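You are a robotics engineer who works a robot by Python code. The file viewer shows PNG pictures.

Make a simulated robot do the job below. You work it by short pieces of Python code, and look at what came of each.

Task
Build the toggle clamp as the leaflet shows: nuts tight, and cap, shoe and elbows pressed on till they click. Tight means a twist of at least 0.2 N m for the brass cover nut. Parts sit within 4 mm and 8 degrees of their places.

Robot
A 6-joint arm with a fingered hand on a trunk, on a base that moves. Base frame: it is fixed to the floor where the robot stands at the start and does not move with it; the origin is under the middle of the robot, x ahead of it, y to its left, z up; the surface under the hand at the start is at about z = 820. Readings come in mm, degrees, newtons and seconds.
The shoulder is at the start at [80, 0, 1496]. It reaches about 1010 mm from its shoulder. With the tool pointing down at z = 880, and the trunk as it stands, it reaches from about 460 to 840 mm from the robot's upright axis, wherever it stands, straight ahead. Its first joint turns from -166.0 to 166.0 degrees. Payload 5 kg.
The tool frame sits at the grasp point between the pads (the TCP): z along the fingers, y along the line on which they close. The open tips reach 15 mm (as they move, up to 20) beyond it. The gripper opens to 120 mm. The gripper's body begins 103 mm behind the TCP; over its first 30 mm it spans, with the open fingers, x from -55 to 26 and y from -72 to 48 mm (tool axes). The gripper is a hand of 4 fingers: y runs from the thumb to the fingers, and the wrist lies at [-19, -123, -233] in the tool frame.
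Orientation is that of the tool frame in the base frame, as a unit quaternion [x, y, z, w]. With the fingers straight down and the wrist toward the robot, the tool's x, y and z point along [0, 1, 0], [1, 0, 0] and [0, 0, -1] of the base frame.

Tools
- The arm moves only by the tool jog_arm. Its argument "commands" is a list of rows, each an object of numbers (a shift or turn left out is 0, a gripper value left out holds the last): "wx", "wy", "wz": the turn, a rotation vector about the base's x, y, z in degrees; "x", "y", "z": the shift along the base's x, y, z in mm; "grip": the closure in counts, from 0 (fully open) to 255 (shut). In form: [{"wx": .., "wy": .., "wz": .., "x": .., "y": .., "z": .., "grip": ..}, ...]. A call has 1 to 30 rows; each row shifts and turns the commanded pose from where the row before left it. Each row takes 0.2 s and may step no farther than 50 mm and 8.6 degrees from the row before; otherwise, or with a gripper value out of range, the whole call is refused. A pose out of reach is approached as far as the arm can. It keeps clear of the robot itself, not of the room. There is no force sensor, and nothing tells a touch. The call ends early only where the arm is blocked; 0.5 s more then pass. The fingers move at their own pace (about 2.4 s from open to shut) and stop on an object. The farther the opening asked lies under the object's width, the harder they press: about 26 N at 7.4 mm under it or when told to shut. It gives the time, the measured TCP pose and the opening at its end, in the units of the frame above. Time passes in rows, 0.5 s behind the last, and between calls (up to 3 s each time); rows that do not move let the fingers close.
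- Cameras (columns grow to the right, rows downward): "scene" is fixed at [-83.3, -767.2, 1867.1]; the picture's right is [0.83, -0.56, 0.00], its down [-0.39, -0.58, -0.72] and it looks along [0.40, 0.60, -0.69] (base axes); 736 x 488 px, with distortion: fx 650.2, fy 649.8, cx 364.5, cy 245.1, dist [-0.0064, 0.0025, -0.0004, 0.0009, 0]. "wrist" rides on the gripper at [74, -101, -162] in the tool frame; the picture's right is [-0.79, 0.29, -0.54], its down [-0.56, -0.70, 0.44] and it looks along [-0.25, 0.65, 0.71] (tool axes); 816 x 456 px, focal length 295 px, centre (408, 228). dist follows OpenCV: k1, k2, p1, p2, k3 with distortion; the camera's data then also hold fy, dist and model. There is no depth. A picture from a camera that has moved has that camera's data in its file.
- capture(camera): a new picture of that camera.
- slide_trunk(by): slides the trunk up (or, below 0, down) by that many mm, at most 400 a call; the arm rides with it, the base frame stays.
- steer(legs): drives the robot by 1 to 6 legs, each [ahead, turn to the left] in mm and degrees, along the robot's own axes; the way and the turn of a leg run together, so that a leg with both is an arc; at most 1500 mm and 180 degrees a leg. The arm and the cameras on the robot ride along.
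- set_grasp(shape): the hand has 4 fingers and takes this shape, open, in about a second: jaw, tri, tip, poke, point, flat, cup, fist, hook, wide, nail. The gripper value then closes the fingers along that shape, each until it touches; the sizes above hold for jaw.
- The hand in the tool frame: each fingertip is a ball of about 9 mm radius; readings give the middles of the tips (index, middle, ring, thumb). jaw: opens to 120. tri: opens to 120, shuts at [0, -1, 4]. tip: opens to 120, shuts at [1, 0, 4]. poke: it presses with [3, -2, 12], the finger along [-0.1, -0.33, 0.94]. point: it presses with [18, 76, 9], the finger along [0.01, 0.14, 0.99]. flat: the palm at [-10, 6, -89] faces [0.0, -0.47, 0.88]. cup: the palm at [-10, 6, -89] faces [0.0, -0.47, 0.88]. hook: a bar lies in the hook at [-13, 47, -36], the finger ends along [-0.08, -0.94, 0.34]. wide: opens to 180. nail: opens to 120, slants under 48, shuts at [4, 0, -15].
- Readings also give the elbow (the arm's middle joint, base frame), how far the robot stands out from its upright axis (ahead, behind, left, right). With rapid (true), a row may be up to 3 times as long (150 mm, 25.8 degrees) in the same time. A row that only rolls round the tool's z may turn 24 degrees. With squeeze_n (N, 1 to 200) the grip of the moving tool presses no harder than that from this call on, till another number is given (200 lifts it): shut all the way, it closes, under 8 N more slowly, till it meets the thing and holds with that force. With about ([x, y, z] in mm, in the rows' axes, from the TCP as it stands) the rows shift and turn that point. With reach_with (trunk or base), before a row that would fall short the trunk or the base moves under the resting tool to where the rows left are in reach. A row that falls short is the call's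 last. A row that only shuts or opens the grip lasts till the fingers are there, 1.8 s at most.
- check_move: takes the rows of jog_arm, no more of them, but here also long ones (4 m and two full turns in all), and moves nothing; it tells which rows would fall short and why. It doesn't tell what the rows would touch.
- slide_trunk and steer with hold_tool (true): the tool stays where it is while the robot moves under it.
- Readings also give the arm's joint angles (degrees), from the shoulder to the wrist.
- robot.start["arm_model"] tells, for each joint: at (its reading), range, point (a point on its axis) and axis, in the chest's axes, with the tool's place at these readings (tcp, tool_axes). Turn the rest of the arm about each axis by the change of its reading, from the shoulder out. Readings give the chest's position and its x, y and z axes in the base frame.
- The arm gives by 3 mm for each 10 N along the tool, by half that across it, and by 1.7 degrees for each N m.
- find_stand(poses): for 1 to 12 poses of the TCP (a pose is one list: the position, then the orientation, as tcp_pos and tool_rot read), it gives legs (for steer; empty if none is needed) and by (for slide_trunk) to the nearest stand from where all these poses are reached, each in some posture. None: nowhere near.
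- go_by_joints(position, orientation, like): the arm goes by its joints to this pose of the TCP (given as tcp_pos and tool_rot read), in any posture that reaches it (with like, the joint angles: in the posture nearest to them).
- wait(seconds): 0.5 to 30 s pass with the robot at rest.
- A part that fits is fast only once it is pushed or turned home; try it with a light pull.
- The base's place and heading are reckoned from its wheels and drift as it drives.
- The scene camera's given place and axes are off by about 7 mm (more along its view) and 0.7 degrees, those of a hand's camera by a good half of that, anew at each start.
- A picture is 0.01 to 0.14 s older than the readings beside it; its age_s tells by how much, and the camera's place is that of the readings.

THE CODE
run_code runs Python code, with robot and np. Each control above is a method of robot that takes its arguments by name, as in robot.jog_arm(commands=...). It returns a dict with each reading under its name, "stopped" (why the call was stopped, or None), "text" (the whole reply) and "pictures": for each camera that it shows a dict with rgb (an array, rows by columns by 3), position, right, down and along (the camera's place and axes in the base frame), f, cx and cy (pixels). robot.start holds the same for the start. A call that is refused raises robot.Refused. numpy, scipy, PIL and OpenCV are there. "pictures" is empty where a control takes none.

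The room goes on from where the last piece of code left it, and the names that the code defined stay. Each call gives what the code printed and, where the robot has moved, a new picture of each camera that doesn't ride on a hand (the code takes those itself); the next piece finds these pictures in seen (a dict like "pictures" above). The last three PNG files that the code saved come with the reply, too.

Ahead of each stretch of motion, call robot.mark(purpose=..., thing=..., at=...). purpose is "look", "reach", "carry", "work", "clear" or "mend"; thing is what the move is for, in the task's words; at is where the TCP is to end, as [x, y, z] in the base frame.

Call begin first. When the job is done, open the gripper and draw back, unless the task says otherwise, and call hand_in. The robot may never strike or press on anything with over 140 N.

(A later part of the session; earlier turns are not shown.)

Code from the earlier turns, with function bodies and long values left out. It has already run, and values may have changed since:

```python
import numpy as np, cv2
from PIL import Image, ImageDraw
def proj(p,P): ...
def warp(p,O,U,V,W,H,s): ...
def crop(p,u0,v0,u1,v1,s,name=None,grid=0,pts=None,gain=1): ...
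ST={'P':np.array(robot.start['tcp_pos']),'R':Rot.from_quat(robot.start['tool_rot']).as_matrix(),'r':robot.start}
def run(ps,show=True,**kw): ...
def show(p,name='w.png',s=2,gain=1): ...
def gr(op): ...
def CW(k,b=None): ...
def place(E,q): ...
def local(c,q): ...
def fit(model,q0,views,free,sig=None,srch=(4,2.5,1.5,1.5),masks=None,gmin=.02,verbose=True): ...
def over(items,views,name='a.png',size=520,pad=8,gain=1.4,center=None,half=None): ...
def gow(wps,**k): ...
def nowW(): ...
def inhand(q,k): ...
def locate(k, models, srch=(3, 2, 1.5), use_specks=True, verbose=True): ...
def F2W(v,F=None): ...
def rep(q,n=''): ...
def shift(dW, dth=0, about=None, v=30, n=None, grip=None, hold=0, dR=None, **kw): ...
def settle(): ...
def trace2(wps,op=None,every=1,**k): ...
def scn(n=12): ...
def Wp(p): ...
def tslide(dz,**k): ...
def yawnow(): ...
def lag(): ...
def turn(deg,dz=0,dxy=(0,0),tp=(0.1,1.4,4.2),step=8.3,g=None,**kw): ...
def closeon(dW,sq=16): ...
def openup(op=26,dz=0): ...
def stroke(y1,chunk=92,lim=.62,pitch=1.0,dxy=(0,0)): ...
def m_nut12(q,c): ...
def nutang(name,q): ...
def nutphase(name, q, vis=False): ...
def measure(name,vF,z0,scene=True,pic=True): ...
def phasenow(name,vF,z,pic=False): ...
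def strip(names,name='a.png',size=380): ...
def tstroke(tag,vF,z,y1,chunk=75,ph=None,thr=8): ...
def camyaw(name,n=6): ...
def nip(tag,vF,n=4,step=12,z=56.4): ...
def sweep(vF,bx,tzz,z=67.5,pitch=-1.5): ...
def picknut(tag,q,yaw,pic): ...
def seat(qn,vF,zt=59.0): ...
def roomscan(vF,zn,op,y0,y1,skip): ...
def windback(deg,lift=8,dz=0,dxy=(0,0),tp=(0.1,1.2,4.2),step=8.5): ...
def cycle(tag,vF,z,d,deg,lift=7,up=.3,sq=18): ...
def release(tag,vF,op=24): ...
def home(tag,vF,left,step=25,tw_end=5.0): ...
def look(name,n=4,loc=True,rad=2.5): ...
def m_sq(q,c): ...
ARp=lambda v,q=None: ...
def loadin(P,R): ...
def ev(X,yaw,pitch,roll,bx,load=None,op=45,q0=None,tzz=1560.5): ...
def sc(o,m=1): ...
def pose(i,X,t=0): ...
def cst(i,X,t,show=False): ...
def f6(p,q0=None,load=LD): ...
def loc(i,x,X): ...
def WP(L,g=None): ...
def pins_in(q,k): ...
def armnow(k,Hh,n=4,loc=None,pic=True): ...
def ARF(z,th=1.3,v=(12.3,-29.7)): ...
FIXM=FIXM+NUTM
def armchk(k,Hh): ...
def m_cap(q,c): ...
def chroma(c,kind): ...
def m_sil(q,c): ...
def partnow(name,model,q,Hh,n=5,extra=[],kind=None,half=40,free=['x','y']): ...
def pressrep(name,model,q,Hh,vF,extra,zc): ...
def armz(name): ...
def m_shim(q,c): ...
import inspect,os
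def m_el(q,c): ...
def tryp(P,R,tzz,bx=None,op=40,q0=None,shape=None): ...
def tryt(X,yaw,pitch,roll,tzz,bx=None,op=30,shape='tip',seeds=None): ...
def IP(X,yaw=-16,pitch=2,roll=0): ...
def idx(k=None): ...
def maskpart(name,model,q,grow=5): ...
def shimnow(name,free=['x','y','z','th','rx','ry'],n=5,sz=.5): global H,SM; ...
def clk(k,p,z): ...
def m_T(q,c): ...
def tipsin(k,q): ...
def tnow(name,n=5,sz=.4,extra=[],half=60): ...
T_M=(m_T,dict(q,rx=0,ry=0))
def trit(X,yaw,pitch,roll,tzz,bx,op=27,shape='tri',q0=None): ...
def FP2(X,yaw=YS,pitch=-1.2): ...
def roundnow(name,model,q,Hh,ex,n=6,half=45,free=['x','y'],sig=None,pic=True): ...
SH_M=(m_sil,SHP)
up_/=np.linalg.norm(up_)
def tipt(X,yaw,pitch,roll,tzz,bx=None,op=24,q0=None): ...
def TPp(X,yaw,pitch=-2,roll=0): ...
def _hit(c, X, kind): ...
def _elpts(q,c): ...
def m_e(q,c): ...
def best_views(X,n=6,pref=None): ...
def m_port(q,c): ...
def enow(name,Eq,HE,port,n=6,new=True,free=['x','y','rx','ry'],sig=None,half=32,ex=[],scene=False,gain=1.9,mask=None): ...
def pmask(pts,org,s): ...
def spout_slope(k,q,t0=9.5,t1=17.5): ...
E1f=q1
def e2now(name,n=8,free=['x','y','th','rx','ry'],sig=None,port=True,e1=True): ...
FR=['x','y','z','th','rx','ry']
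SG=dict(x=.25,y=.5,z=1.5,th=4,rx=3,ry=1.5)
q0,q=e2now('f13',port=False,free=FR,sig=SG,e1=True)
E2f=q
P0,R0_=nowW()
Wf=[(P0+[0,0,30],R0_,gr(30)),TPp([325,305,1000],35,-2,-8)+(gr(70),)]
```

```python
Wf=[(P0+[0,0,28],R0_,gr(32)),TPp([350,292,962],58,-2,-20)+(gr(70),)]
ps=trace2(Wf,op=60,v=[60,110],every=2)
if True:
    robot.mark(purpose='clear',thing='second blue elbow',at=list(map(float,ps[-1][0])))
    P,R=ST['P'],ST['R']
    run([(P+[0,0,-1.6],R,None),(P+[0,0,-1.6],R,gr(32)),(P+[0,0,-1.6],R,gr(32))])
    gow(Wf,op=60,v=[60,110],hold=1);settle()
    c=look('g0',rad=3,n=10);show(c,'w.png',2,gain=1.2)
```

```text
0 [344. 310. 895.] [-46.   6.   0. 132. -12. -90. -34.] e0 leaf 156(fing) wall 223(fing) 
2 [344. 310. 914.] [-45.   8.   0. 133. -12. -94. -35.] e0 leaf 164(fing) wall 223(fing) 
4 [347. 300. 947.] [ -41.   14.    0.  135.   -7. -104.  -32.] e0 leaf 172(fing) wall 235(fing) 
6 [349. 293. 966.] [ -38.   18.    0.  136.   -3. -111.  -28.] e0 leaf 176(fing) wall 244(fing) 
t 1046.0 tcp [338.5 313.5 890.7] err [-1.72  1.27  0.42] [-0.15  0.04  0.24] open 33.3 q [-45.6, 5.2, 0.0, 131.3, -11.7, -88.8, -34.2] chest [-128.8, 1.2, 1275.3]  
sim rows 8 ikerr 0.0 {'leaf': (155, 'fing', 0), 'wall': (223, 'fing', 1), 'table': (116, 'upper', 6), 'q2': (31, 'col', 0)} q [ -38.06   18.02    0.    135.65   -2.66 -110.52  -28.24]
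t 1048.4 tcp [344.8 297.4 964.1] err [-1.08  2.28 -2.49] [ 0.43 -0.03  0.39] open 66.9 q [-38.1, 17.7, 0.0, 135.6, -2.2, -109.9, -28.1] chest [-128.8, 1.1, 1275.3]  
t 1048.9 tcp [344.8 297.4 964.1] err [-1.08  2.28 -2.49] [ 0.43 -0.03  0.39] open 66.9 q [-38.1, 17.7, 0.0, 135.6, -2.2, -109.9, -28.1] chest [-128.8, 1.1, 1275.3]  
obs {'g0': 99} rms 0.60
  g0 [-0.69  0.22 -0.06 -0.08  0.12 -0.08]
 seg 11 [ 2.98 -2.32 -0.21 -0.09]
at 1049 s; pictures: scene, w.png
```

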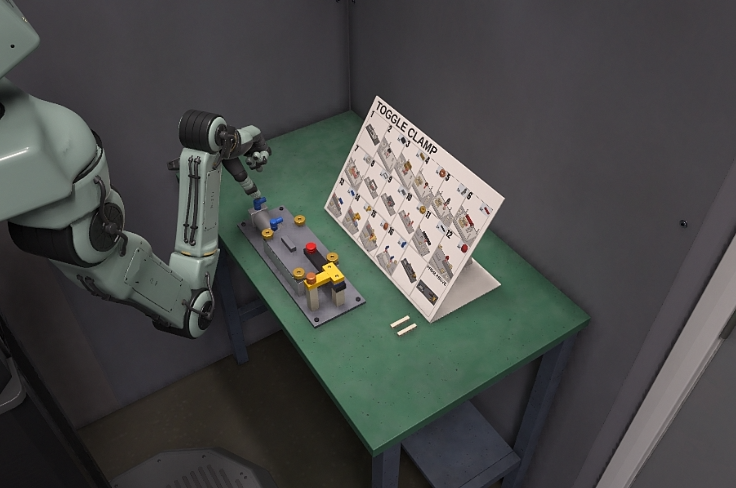

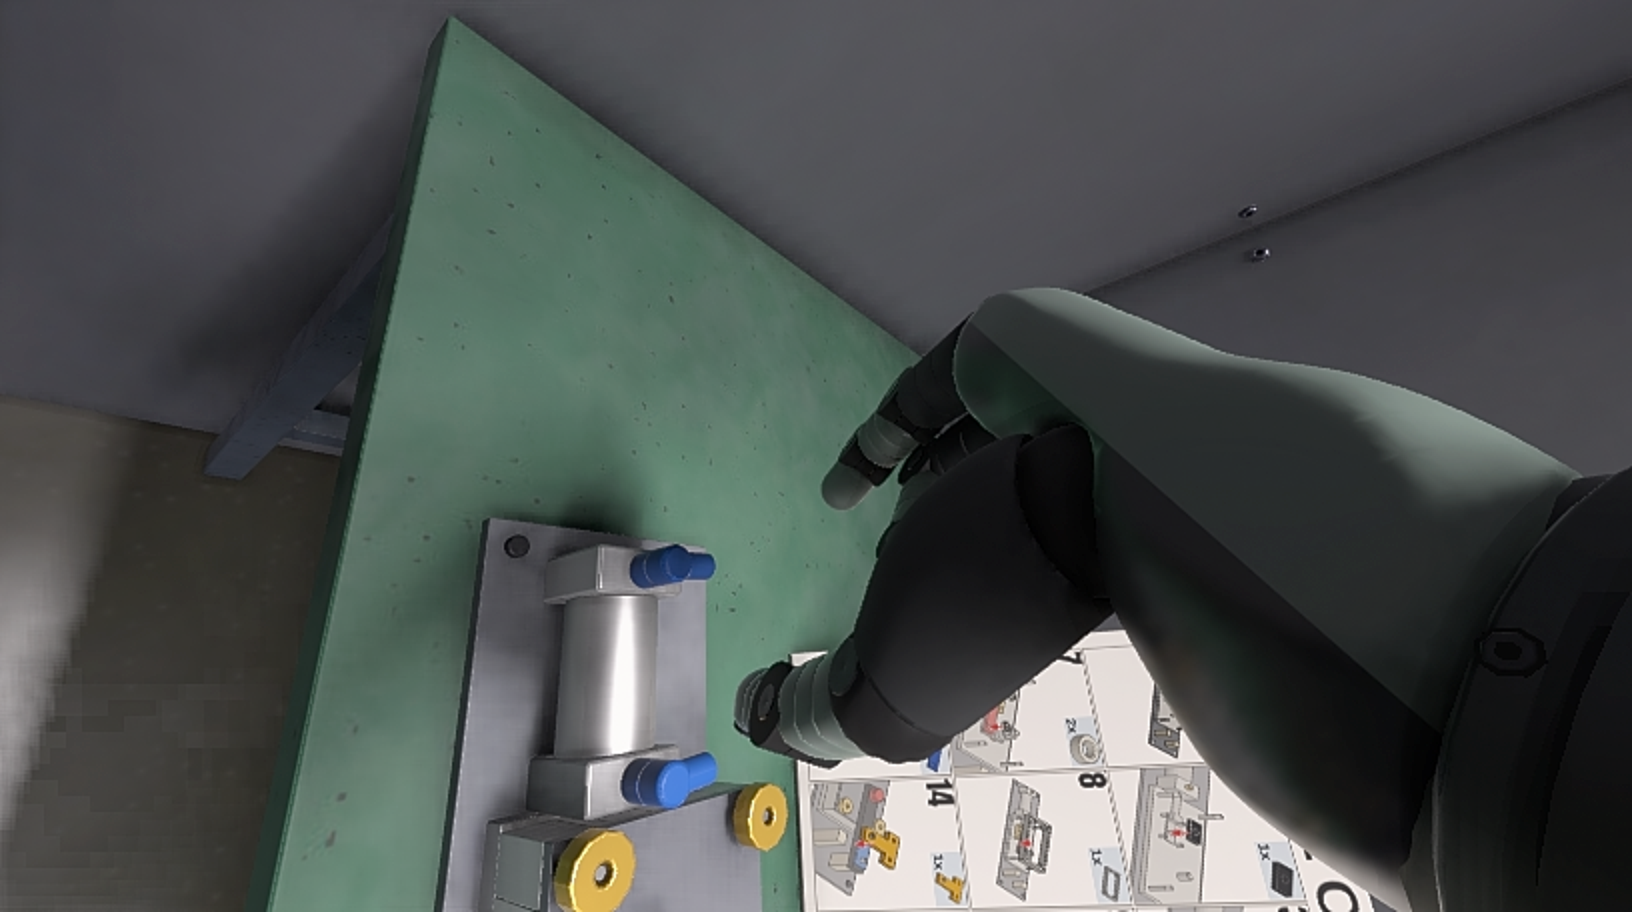

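```python
c=locate('g0',FIXM)
QE=[]
for nm,q_ in (('elbow1',E1f),('elbow2',dict(E2f,rx=0,ry=0))):
    for th0 in (2,7):
        a=fit(m_e,dict(q_,th=th0),[c],['x','y','z','th'],srch=(2.5,1.5,1.2),sig=dict(x=.4,y=.5,z=.7,th=10),verbose=False);rep(a,nm)
    b=fit(m_e,a,[chroma(c,'blue')],['x','y','z','th'],srch=(1.5,1.2),sig=dict(x=.4,y=.5,z=.7,th=10),verbose=False);rep(b,nm+' blue');QE.append(a)
a=fit(m_e,QE[0],[c,CW('f5'),CW('f6'),CW('f13')],['x','y','z','th','rx','ry'],srch=(1.5,1.2),sig=dict(x=.4,y=.5,z=.7,th=10,rx=2,ry=2));rep(a,'elbow1 all')
M=Image.new('RGB',(1300,650))
for i,a_ in enumerate(QE):over([(m_e,a_)],[c],'t.png',gain=1.4,size=650,pad=8);M.paste(Image.open('t.png'),(650*i,0))
os.remove('t.png');M.save('a.png')
S=scn(24);u=proj(S,F2W([0,10,45]))
pts=np.concatenate([proj(S,place(m_(q_,local(S,q_)),q_)[:,:3]) for m_,q_ in (T_M,SH_M,(m_e,QE[0]),(m_e,QE[1]))])
im=crop(S,u[0]-75,u[1]-72,u[0]+75,u[1]+72,7,gain=1.25,pts=pts);im.save('b.png')
```

```text
locate g0 [-0.9   0.46  0.09 -0.06  0.15 -0.06] n 296 99 rms 0.54
elbow1 F [-13.48  91.83  51.63] th 3.5 rx 0.0 ry 0.0
elbow1 F [-13.63  91.87  51.81] th 4.7 rx 0.0 ry 0.0
elbow1 blue F [-13.43  92.23  50.82] th 4.1 rx 0.0 ry 0.0
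elbow2 F [-12.72 174.04  50.69] th 2.2 rx 0.0 ry 0.0
elbow2 F [-12.67 174.04  50.68] th 4.1 rx 0.0 ry 0.0
elbow2 blue F [-12.85 174.47  49.68] th 1.5 rx 0.0 ry 0.0
x=343.98(0.15) y=227.87(0.07) z=873.96(0.10) th=3.59(0.23) rx=0.62(0.29) ry=1.86(0.30) n [57, 51, 49, 47] rms 0.91
elbow1 all F [-13.68  91.84  51.86] th 4.3 rx 0.6 ry 1.9
at 1049 s; pictures: a.png, b.png
```

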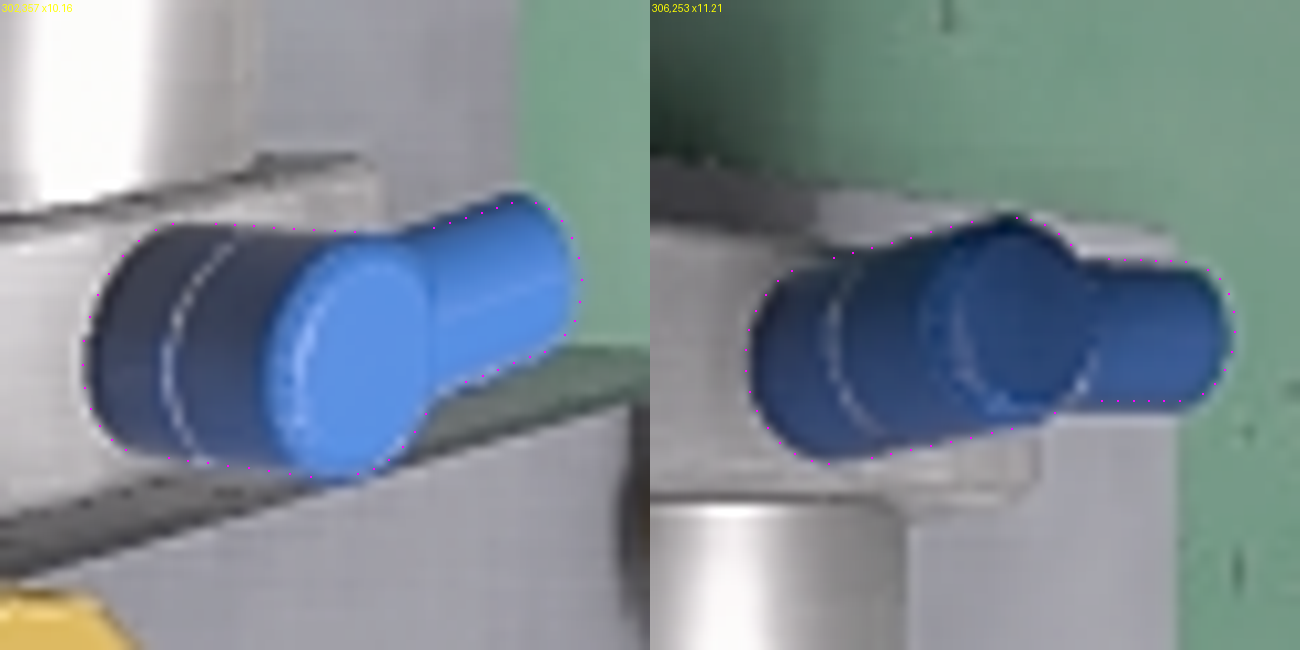

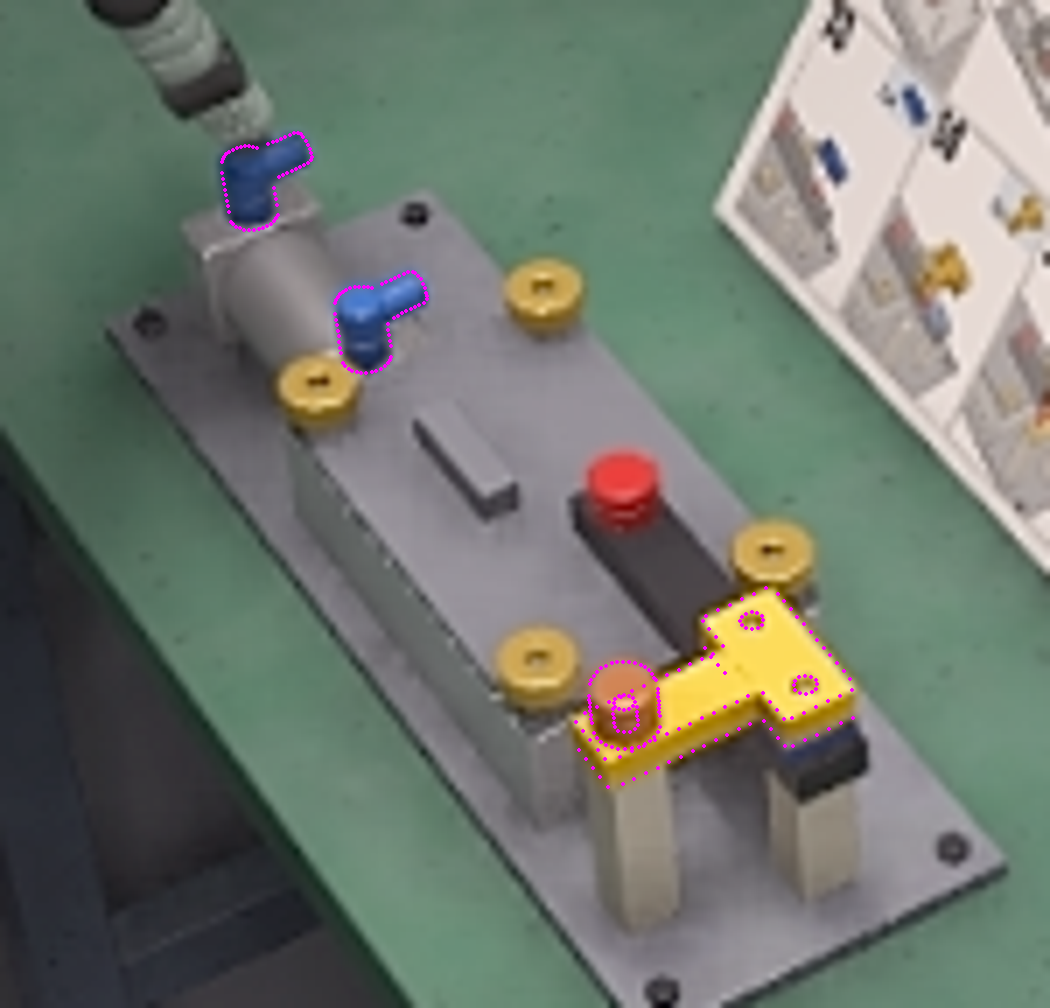

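```python
robot.mark(purpose='clear',thing='toggle clamp',at=list(map(float,ST['P']+[0,0,160])))
tslide(160)
S=scn(16);S0=robot.start['pictures']['scene']
M=Image.new('RGB',(1400,620))
for i,s in enumerate((S0,S)):M.paste(crop(s,230,80,600,408,700/370,gain=1.1),(700*i,0))
M.save('a.png')
c=CW('read1');O=np.array([491+.011*420,271,826.])+up_*303
Image.fromarray(warp(c,O+[.9,0,0],[-.011,-1,0],-up_,422,303,3.6)).save('b.png')
print(ST['r']['opening'])
```

```text
t 1051.5 tcp [ 345.4  297.2 1124.7] err [-0.48  2.08 -0.29] [ 0.43 -0.03  0.39] open 66.9 q [-38.1, 17.9, 0.0, 135.6, -2.2, -110.1, -28.1] chest [-129.1, 1.3, 1433.7]  
66.9
at 1052 s; pictures: scene, a.png, b.png
```

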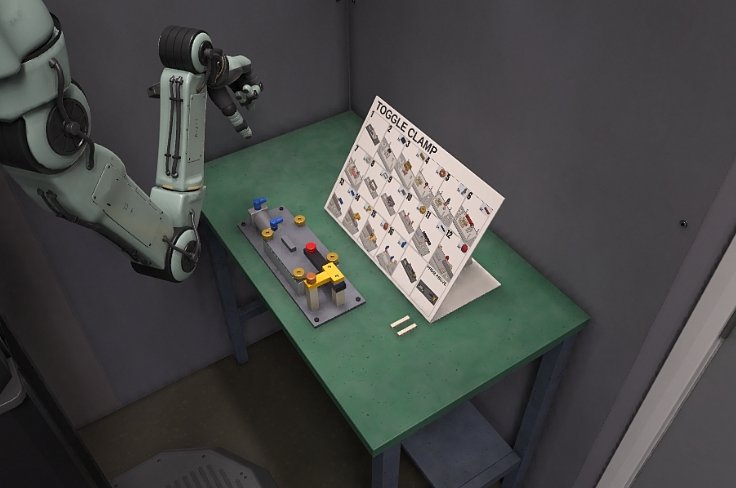

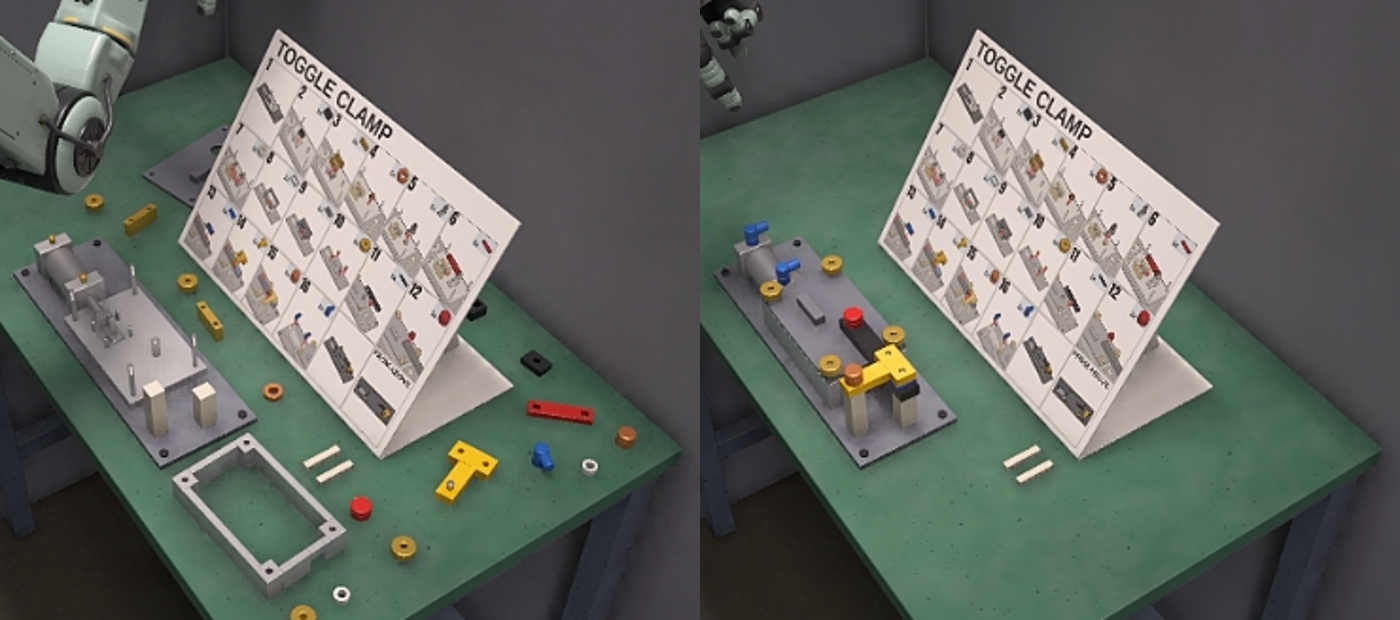

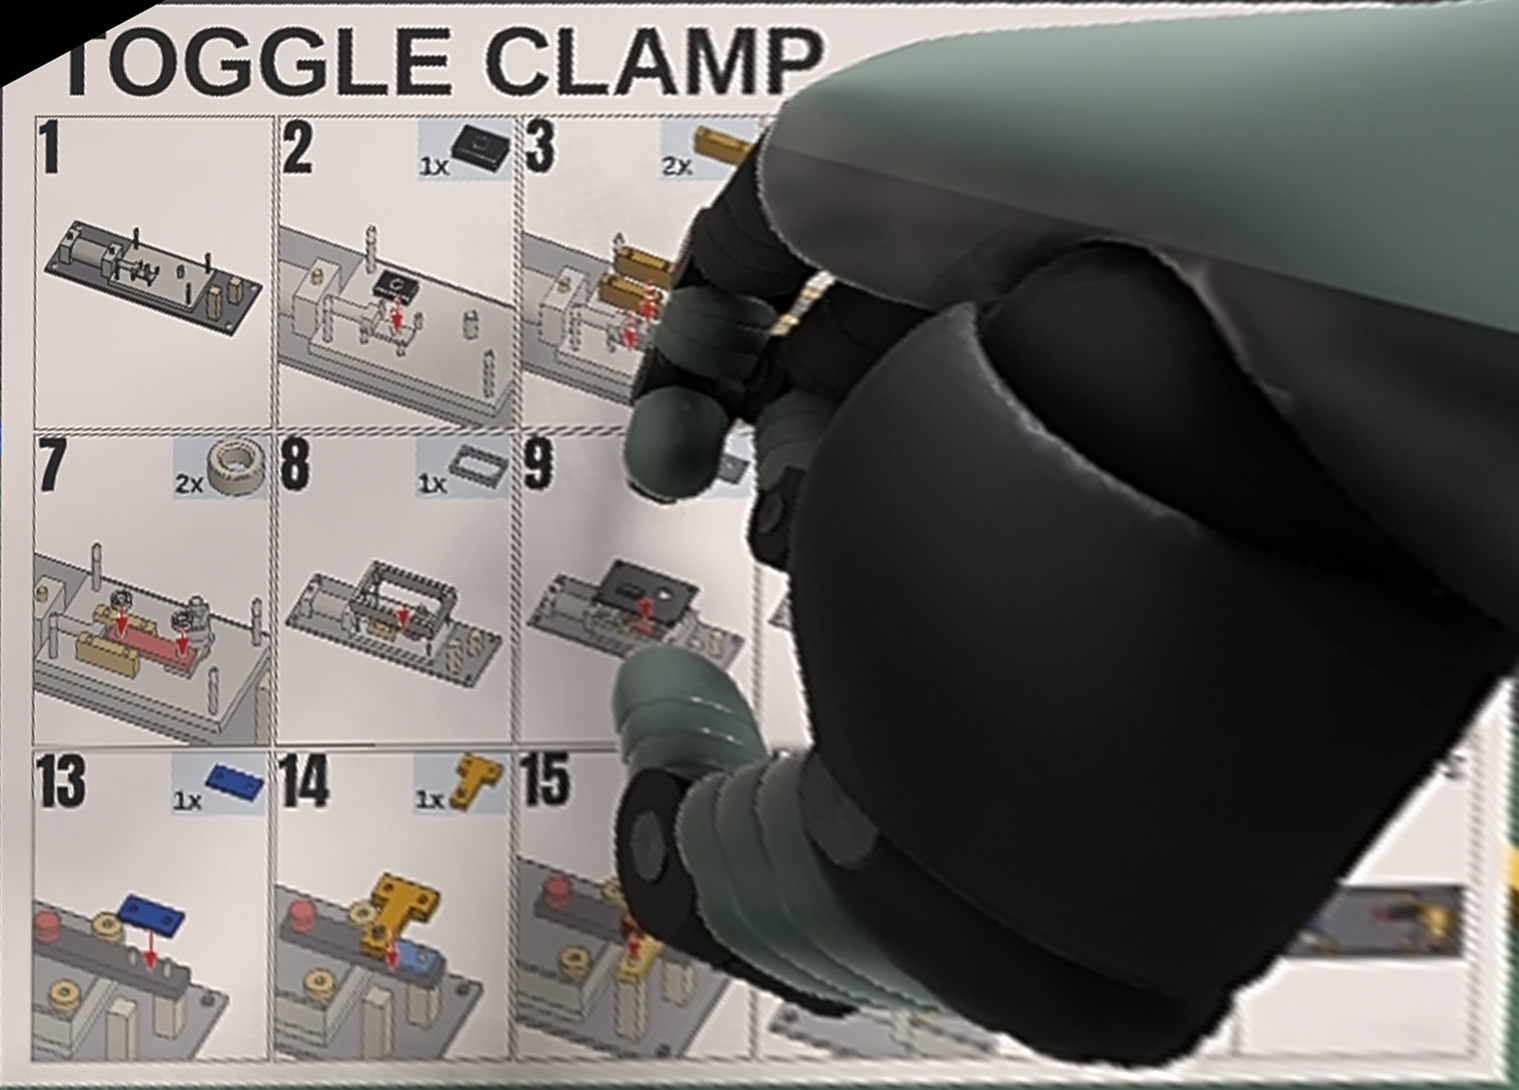

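Request:
hand_in()

```text
Handed in.
```

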